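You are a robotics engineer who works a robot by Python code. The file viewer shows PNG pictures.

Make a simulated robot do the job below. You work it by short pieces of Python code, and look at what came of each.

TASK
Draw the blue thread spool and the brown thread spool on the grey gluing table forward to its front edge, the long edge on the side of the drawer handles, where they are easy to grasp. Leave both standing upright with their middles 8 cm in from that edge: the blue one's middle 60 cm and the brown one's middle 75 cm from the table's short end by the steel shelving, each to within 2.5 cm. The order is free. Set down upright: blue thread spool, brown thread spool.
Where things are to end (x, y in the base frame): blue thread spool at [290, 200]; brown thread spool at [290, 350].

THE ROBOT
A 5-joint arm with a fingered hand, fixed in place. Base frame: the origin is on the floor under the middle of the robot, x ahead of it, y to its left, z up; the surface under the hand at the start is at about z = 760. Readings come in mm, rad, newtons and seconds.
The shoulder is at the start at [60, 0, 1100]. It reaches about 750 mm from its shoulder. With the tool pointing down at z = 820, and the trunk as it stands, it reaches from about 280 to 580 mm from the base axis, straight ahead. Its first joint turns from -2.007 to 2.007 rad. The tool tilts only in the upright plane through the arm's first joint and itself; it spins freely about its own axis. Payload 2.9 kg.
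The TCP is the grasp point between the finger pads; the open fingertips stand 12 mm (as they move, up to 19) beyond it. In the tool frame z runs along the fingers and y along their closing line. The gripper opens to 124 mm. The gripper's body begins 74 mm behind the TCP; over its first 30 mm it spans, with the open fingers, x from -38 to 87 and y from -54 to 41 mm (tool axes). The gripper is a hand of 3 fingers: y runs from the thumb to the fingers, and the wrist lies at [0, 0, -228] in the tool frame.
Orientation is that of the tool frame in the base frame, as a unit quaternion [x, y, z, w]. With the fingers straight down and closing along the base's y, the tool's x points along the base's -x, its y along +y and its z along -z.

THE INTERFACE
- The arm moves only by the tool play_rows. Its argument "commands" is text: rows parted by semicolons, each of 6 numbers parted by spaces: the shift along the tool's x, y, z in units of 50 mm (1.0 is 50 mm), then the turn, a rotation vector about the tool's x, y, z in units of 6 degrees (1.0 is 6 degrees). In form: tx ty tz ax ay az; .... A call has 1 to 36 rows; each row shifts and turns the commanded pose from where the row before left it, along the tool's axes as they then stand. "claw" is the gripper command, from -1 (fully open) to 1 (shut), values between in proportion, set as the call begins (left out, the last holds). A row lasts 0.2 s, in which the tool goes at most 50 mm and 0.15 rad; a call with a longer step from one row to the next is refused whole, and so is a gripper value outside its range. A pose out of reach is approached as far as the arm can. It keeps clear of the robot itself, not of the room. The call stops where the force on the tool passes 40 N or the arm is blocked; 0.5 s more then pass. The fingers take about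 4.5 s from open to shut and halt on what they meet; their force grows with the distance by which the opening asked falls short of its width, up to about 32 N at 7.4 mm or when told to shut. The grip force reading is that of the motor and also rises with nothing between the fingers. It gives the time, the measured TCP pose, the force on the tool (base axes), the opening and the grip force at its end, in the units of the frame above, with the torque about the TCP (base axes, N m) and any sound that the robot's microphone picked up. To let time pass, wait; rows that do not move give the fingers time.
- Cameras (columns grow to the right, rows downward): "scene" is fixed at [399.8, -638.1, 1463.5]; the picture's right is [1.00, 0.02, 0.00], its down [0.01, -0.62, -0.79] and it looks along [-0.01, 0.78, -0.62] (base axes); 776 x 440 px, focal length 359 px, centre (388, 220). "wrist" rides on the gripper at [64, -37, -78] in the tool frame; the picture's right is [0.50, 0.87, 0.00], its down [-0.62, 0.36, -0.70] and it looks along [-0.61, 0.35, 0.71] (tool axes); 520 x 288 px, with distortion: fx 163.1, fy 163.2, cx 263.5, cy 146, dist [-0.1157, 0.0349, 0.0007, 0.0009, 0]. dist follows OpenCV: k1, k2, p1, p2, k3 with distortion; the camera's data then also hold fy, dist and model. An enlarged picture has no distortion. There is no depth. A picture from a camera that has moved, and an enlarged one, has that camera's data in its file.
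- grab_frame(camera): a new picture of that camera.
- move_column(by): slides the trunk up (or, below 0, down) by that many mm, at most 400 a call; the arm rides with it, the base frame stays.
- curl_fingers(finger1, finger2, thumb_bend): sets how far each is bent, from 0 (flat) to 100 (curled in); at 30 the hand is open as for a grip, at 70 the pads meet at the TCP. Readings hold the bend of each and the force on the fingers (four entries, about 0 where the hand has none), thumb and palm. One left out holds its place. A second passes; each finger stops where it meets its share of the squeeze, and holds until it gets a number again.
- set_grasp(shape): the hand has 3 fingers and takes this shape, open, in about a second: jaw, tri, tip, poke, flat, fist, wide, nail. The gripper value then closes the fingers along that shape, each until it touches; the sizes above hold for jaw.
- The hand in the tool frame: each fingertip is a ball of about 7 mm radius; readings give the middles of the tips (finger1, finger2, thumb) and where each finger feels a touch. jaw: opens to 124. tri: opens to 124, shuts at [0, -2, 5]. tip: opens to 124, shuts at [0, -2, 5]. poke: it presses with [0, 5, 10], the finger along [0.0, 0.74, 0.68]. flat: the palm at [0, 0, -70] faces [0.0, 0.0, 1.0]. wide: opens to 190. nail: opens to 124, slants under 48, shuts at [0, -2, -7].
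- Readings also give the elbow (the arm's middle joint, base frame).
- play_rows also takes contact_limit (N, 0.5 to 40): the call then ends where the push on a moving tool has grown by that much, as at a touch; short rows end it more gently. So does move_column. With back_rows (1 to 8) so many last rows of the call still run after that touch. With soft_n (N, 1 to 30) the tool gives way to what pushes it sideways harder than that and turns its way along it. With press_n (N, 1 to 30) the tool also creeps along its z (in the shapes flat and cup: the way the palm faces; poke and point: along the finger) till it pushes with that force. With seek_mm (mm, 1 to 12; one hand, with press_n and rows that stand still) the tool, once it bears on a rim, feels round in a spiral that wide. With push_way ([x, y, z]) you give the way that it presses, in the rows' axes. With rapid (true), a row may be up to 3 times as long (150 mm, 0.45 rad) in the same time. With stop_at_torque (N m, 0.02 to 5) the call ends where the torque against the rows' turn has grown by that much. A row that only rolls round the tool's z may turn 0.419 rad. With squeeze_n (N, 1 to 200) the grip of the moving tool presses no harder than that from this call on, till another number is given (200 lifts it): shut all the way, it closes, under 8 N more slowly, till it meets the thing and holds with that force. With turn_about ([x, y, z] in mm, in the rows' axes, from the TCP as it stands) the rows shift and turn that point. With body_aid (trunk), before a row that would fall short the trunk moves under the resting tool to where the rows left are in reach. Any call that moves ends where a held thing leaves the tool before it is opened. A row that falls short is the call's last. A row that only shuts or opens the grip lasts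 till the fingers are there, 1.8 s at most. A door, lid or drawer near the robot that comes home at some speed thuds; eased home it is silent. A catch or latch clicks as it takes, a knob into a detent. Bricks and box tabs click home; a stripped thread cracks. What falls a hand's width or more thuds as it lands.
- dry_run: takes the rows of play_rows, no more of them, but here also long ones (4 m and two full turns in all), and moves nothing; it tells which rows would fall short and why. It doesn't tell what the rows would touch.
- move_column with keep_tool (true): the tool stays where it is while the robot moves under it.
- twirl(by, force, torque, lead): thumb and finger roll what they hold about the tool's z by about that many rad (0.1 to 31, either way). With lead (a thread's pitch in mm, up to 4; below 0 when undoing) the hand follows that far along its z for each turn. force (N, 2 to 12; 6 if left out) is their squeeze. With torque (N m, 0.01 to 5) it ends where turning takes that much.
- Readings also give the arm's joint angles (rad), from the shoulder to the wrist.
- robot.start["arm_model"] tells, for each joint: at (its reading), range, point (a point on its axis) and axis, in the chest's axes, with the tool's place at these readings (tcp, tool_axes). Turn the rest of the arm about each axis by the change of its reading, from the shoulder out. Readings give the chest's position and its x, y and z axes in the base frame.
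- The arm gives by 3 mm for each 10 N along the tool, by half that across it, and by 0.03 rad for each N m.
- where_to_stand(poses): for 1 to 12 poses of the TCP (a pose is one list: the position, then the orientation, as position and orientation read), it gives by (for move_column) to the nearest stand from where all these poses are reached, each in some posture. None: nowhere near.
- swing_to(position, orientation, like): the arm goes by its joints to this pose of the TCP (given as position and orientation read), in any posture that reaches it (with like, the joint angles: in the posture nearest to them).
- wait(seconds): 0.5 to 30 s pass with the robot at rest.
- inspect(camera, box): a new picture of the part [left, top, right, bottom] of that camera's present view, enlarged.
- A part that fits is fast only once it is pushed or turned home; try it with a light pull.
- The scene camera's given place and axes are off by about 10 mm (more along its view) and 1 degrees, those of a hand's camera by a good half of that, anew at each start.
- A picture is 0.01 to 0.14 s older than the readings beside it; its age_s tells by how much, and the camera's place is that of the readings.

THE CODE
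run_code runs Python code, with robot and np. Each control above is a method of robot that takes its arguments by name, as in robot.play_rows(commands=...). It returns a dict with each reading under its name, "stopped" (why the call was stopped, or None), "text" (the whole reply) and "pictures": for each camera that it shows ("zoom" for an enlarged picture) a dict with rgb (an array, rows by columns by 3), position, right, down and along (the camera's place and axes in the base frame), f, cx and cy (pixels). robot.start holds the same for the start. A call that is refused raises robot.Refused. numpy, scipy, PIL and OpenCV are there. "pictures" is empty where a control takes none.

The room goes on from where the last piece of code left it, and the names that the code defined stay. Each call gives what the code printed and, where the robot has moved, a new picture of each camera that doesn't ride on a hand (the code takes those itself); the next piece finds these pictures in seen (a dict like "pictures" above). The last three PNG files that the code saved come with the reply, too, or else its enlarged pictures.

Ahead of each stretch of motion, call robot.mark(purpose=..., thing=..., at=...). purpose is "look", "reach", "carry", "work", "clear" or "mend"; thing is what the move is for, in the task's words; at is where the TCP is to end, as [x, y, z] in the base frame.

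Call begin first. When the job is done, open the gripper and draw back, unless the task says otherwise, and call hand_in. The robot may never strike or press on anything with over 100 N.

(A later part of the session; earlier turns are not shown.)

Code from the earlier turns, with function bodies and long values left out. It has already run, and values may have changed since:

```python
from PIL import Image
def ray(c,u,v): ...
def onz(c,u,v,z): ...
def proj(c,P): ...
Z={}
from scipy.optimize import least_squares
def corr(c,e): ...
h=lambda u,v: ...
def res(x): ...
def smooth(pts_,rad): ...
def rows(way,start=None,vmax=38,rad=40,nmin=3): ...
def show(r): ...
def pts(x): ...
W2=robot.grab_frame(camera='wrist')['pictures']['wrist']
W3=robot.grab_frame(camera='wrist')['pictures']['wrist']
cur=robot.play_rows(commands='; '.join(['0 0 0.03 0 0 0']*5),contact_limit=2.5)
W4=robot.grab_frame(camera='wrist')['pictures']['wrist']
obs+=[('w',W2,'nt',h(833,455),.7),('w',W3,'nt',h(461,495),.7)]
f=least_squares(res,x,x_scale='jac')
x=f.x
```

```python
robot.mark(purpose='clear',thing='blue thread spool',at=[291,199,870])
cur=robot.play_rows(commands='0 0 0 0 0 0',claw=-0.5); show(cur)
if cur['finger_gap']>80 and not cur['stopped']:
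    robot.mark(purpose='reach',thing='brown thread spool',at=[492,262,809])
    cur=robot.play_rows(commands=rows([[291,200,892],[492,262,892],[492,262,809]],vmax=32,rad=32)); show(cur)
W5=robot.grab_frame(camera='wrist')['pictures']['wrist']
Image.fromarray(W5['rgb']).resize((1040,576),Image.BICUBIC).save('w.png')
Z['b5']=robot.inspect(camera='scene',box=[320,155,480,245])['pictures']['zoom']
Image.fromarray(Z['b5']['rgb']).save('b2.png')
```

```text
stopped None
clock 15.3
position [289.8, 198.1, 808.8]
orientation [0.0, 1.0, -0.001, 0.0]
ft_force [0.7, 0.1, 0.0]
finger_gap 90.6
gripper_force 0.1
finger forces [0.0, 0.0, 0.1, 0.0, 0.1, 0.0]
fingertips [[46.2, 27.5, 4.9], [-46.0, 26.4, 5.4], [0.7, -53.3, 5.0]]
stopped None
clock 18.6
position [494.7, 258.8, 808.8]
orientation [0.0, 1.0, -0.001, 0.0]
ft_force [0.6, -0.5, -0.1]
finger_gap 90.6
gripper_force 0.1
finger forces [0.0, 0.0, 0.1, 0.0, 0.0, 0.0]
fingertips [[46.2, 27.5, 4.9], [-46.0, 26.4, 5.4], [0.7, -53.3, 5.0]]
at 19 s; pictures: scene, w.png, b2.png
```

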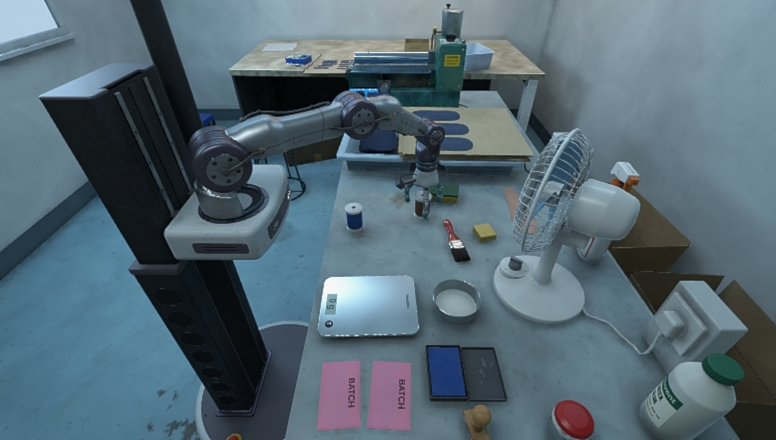

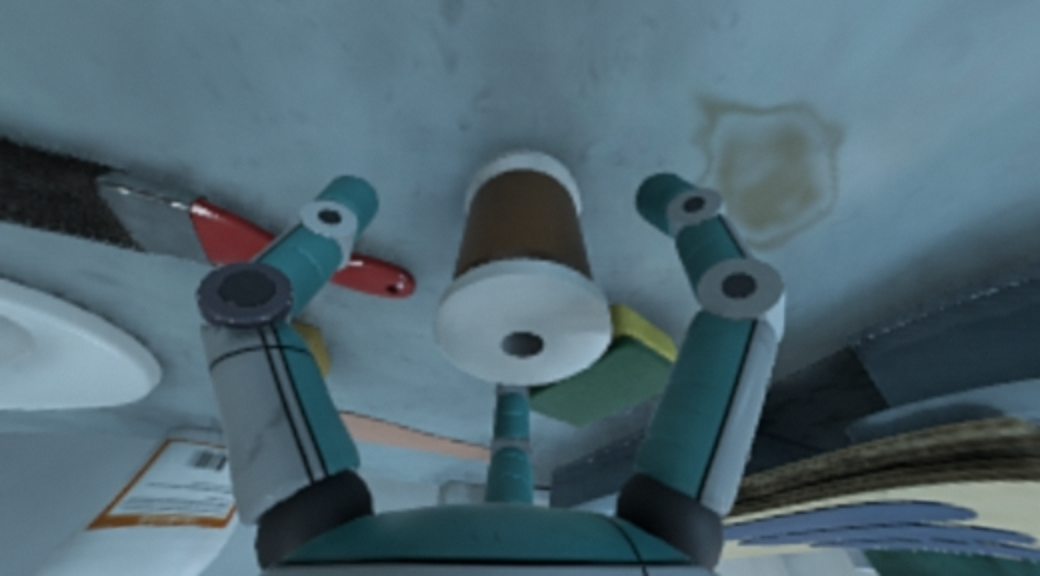

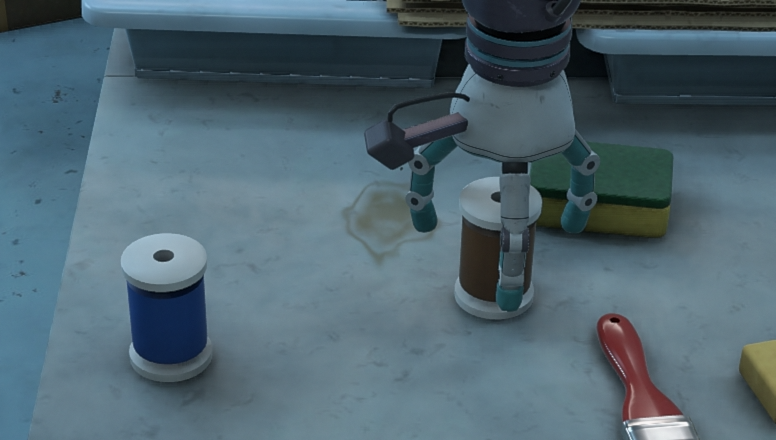

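```python
cur=robot.play_rows(commands='0 0 0 0 0 0',claw=1,squeeze_n=12); show(cur); print(cur.get('touch'))
ff=cur['finger forces']
if 15<cur['finger_gap']<55 and min(ff[0],ff[1],ff[4])>3:
    robot.mark(purpose='carry',thing='brown thread spool',at=[290,347,810])
    p=cur['position']
    cur=robot.play_rows(commands=rows([[p[0],p[1],843],[290,347,843],[290,347,819]],vmax=30,rad=26)); show(cur); print(cur.get('touch'))
W6=robot.grab_frame(camera='wrist')['pictures']['wrist']
Image.fromarray(W6['rgb']).resize((1040,576),Image.BICUBIC).save('w.png')
Z['b6']=robot.inspect(camera='scene',box=[300,150,460,240])['pictures']['zoom']
Image.fromarray(Z['b6']['rgb']).save('b2.png')
```

```text
stopped None
clock 22.0
position [494.7, 259.0, 808.5]
orientation [0.0, 1.0, -0.001, 0.0]
ft_force [0.2, -0.5, 0.3]
finger_gap 25.1
gripper_force 11.9
finger forces [11.5, 11.5, 0.0, 0.0, 9.9, 0.1]
fingertips [[17.8, 9.7, 5.5], [-15.9, 9.1, 5.1], [-0.1, -17.5, 3.9]]
[[15.3, 8.1, 4.9], [-12.8, 8.1, 5.2], [0.3, -12.9, 3.7]]
stopped None
clock 24.9
position [285.8, 348.6, 818.6]
orientation [0.0, 1.0, -0.001, 0.0]
ft_force [0.6, -1.0, -1.3]
finger_gap 25.2
gripper_force 12.3
finger forces [11.5, 11.7, 0.1, 0.0, 10.1, 0.0]
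fingertips [[17.8, 9.7, 5.5], [-16.4, 9.4, 4.5], [-0.1, -17.5, 3.9]]
[[14.8, 8.7, 5.4], [-13.1, 8.5, 5.3], [0.1, -13.3, 4.2]]
at 25 s; pictures: scene, w.png, b2.png
```

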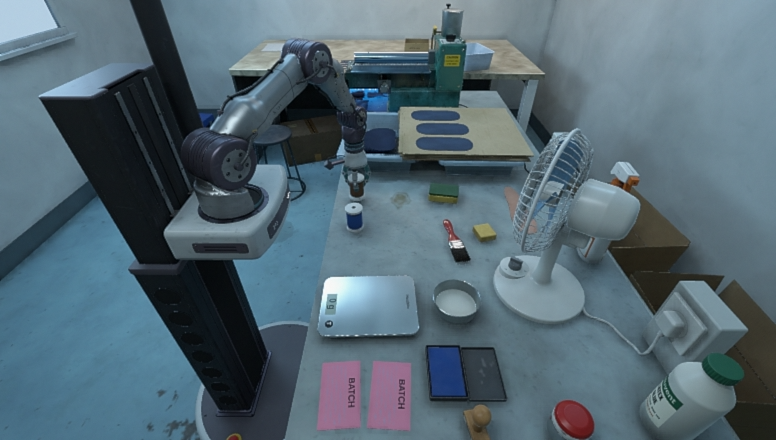

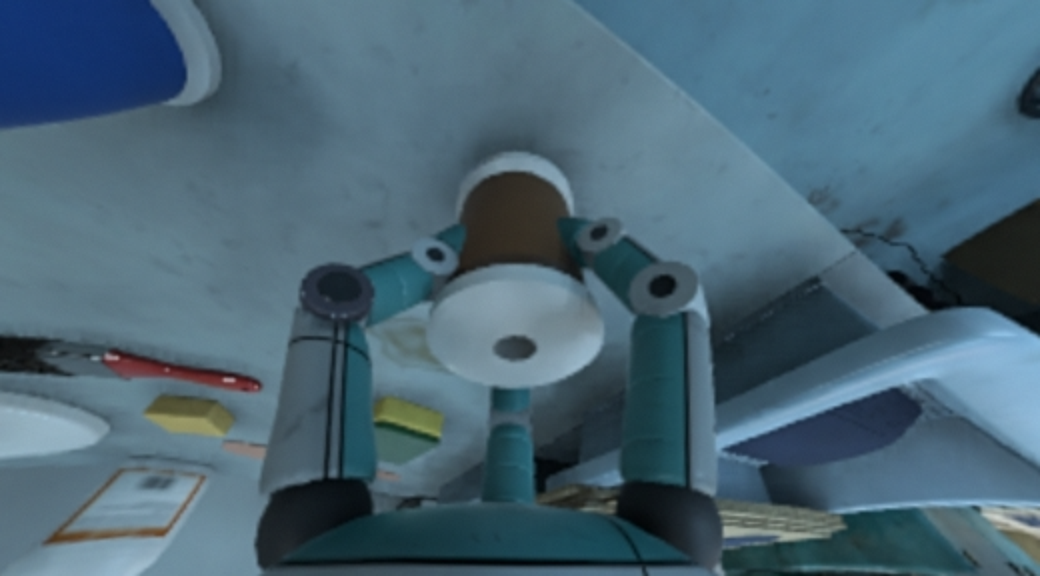

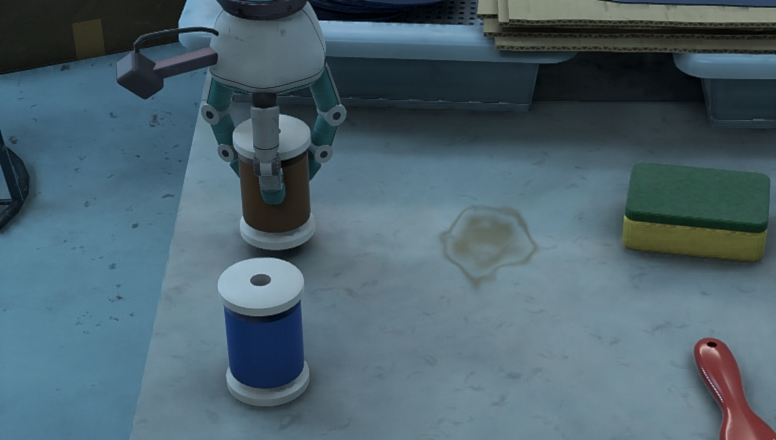

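```python
cur=robot.play_rows(commands='; '.join(['-0.03 0 0.06 0 0 0']*2+['0 0 0.03 0 0 0']*6),contact_limit=2.5); show(cur)
W7=robot.grab_frame(camera='wrist')['pictures']['wrist']
Image.fromarray(W7['rgb']).resize((1040,576),Image.BICUBIC).save('w.png')
Z['b7']=robot.inspect(camera='scene',box=[300,160,440,240])['pictures']['zoom']
Image.fromarray(Z['b7']['rgb']).save('b2.png')
```

```text
stopped stopped in row 8: the force on the tool changed by as much as was asked; the commanded pose now lies on the row's line, as far along as the tool got
clock 27.0
position [291.7, 346.7, 808.1]
orientation [0.0, 1.0, -0.001, 0.0]
ft_force [-0.1, 0.2, -0.3]
finger_gap 25.3
gripper_force 12.2
finger forces [11.9, 11.5, 0.0, 0.1, 10.3, 0.0]
fingertips [[17.8, 9.7, 5.5], [-15.5, 10.4, 4.2], [-0.1, -17.5, 3.9]]
at 27 s; pictures: scene, w.png, b2.png
```

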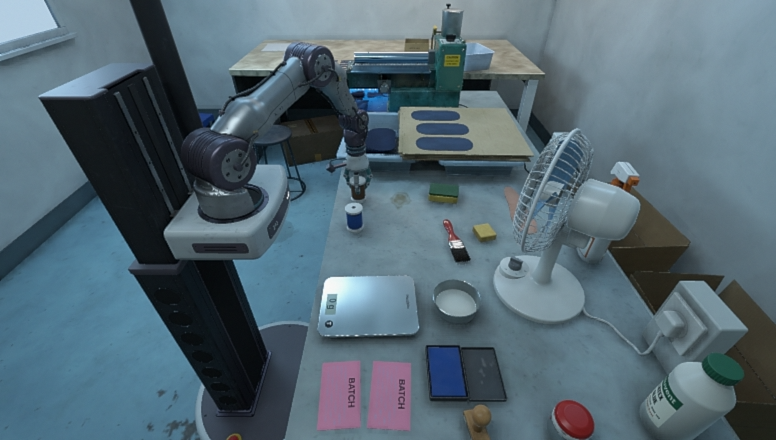

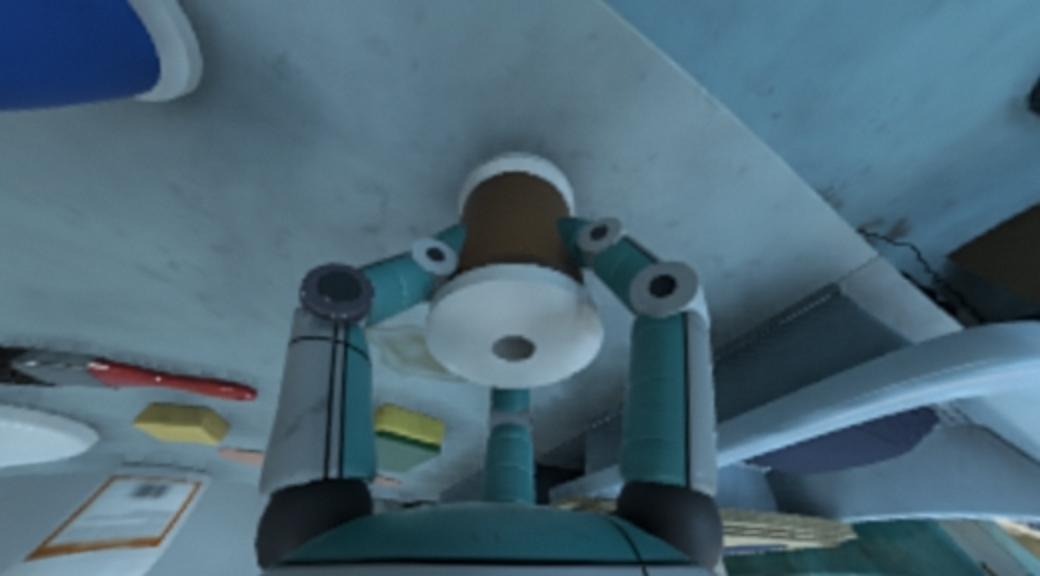

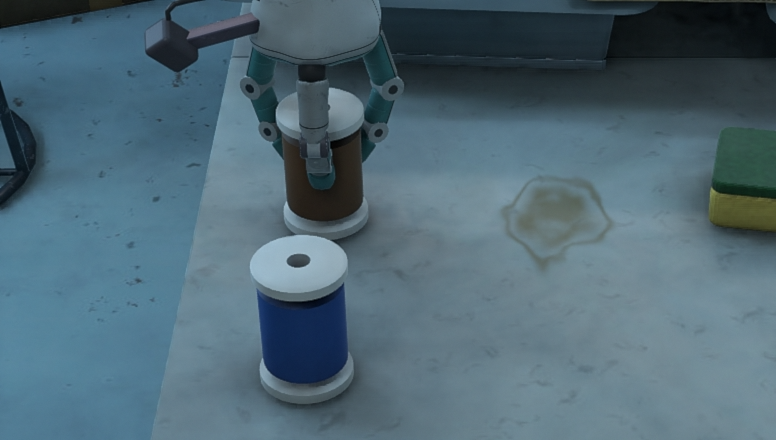

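```python
robot.mark(purpose='clear',thing='brown thread spool',at=[291,348,950])
cur=robot.play_rows(commands='0 0 0 0 0 0',claw=-0.5); print(cur['finger_gap'],cur['stopped'])
if cur['finger_gap']>80:
    cur=robot.play_rows(commands=rows([[291,348,950]],vmax=32),claw=-1); show(cur)
Z['e']=robot.inspect(camera='scene',box=[300,160,440,240])['pictures']['zoom']
Image.fromarray(Z['e']['rgb']).save('b2.png')
C=corr(Z['e'],x[:6])
for P in([290,200,837.6],[290,350,835.2]): print(P,proj(C,P))
print('blue',onz(C,298,261,837.6),'edge',onz(C,165,370,759.4),onz(C,200,205,759.4))
```

```text
90.5 None
stopped None
clock 31.2
position [290.9, 349.1, 950.5]
orientation [0.0, 1.0, -0.001, 0.0]
ft_force [-0.3, 0.5, -0.4]
finger_gap 123.6
gripper_force 0.1
finger forces [0.0, 0.1, 0.0, 0.0, 0.0, 0.0]
fingertips [[59.7, 34.8, 4.5], [-59.3, 34.5, 4.7], [0.2, -68.3, 5.0]]
[290, 200, 837.6] [299.169 260.604]
[290, 350, 835.2] [320.36  109.273]
blue [289.308 199.788 837.6  ] edge [210.883 205.998 759.4  ] [211.152 362.775 759.4  ]
at 31 s; pictures: scene, b2.png
```

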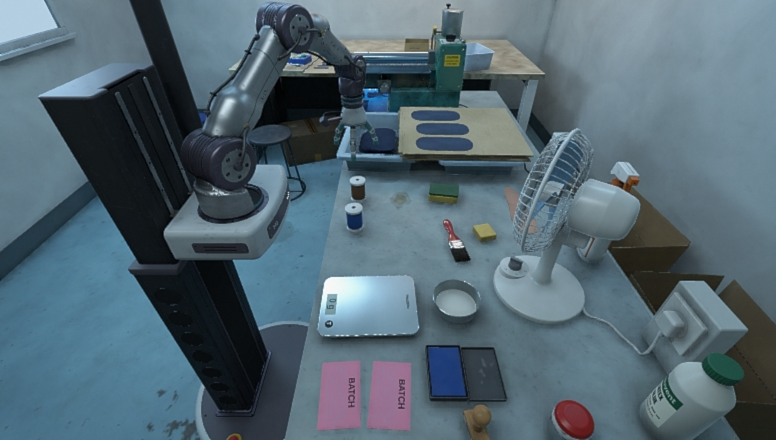

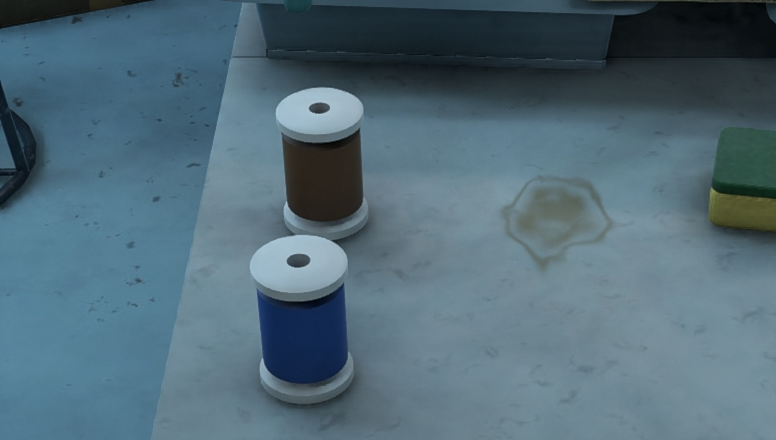

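Request:
hand_in()

```text
Handed in.
```

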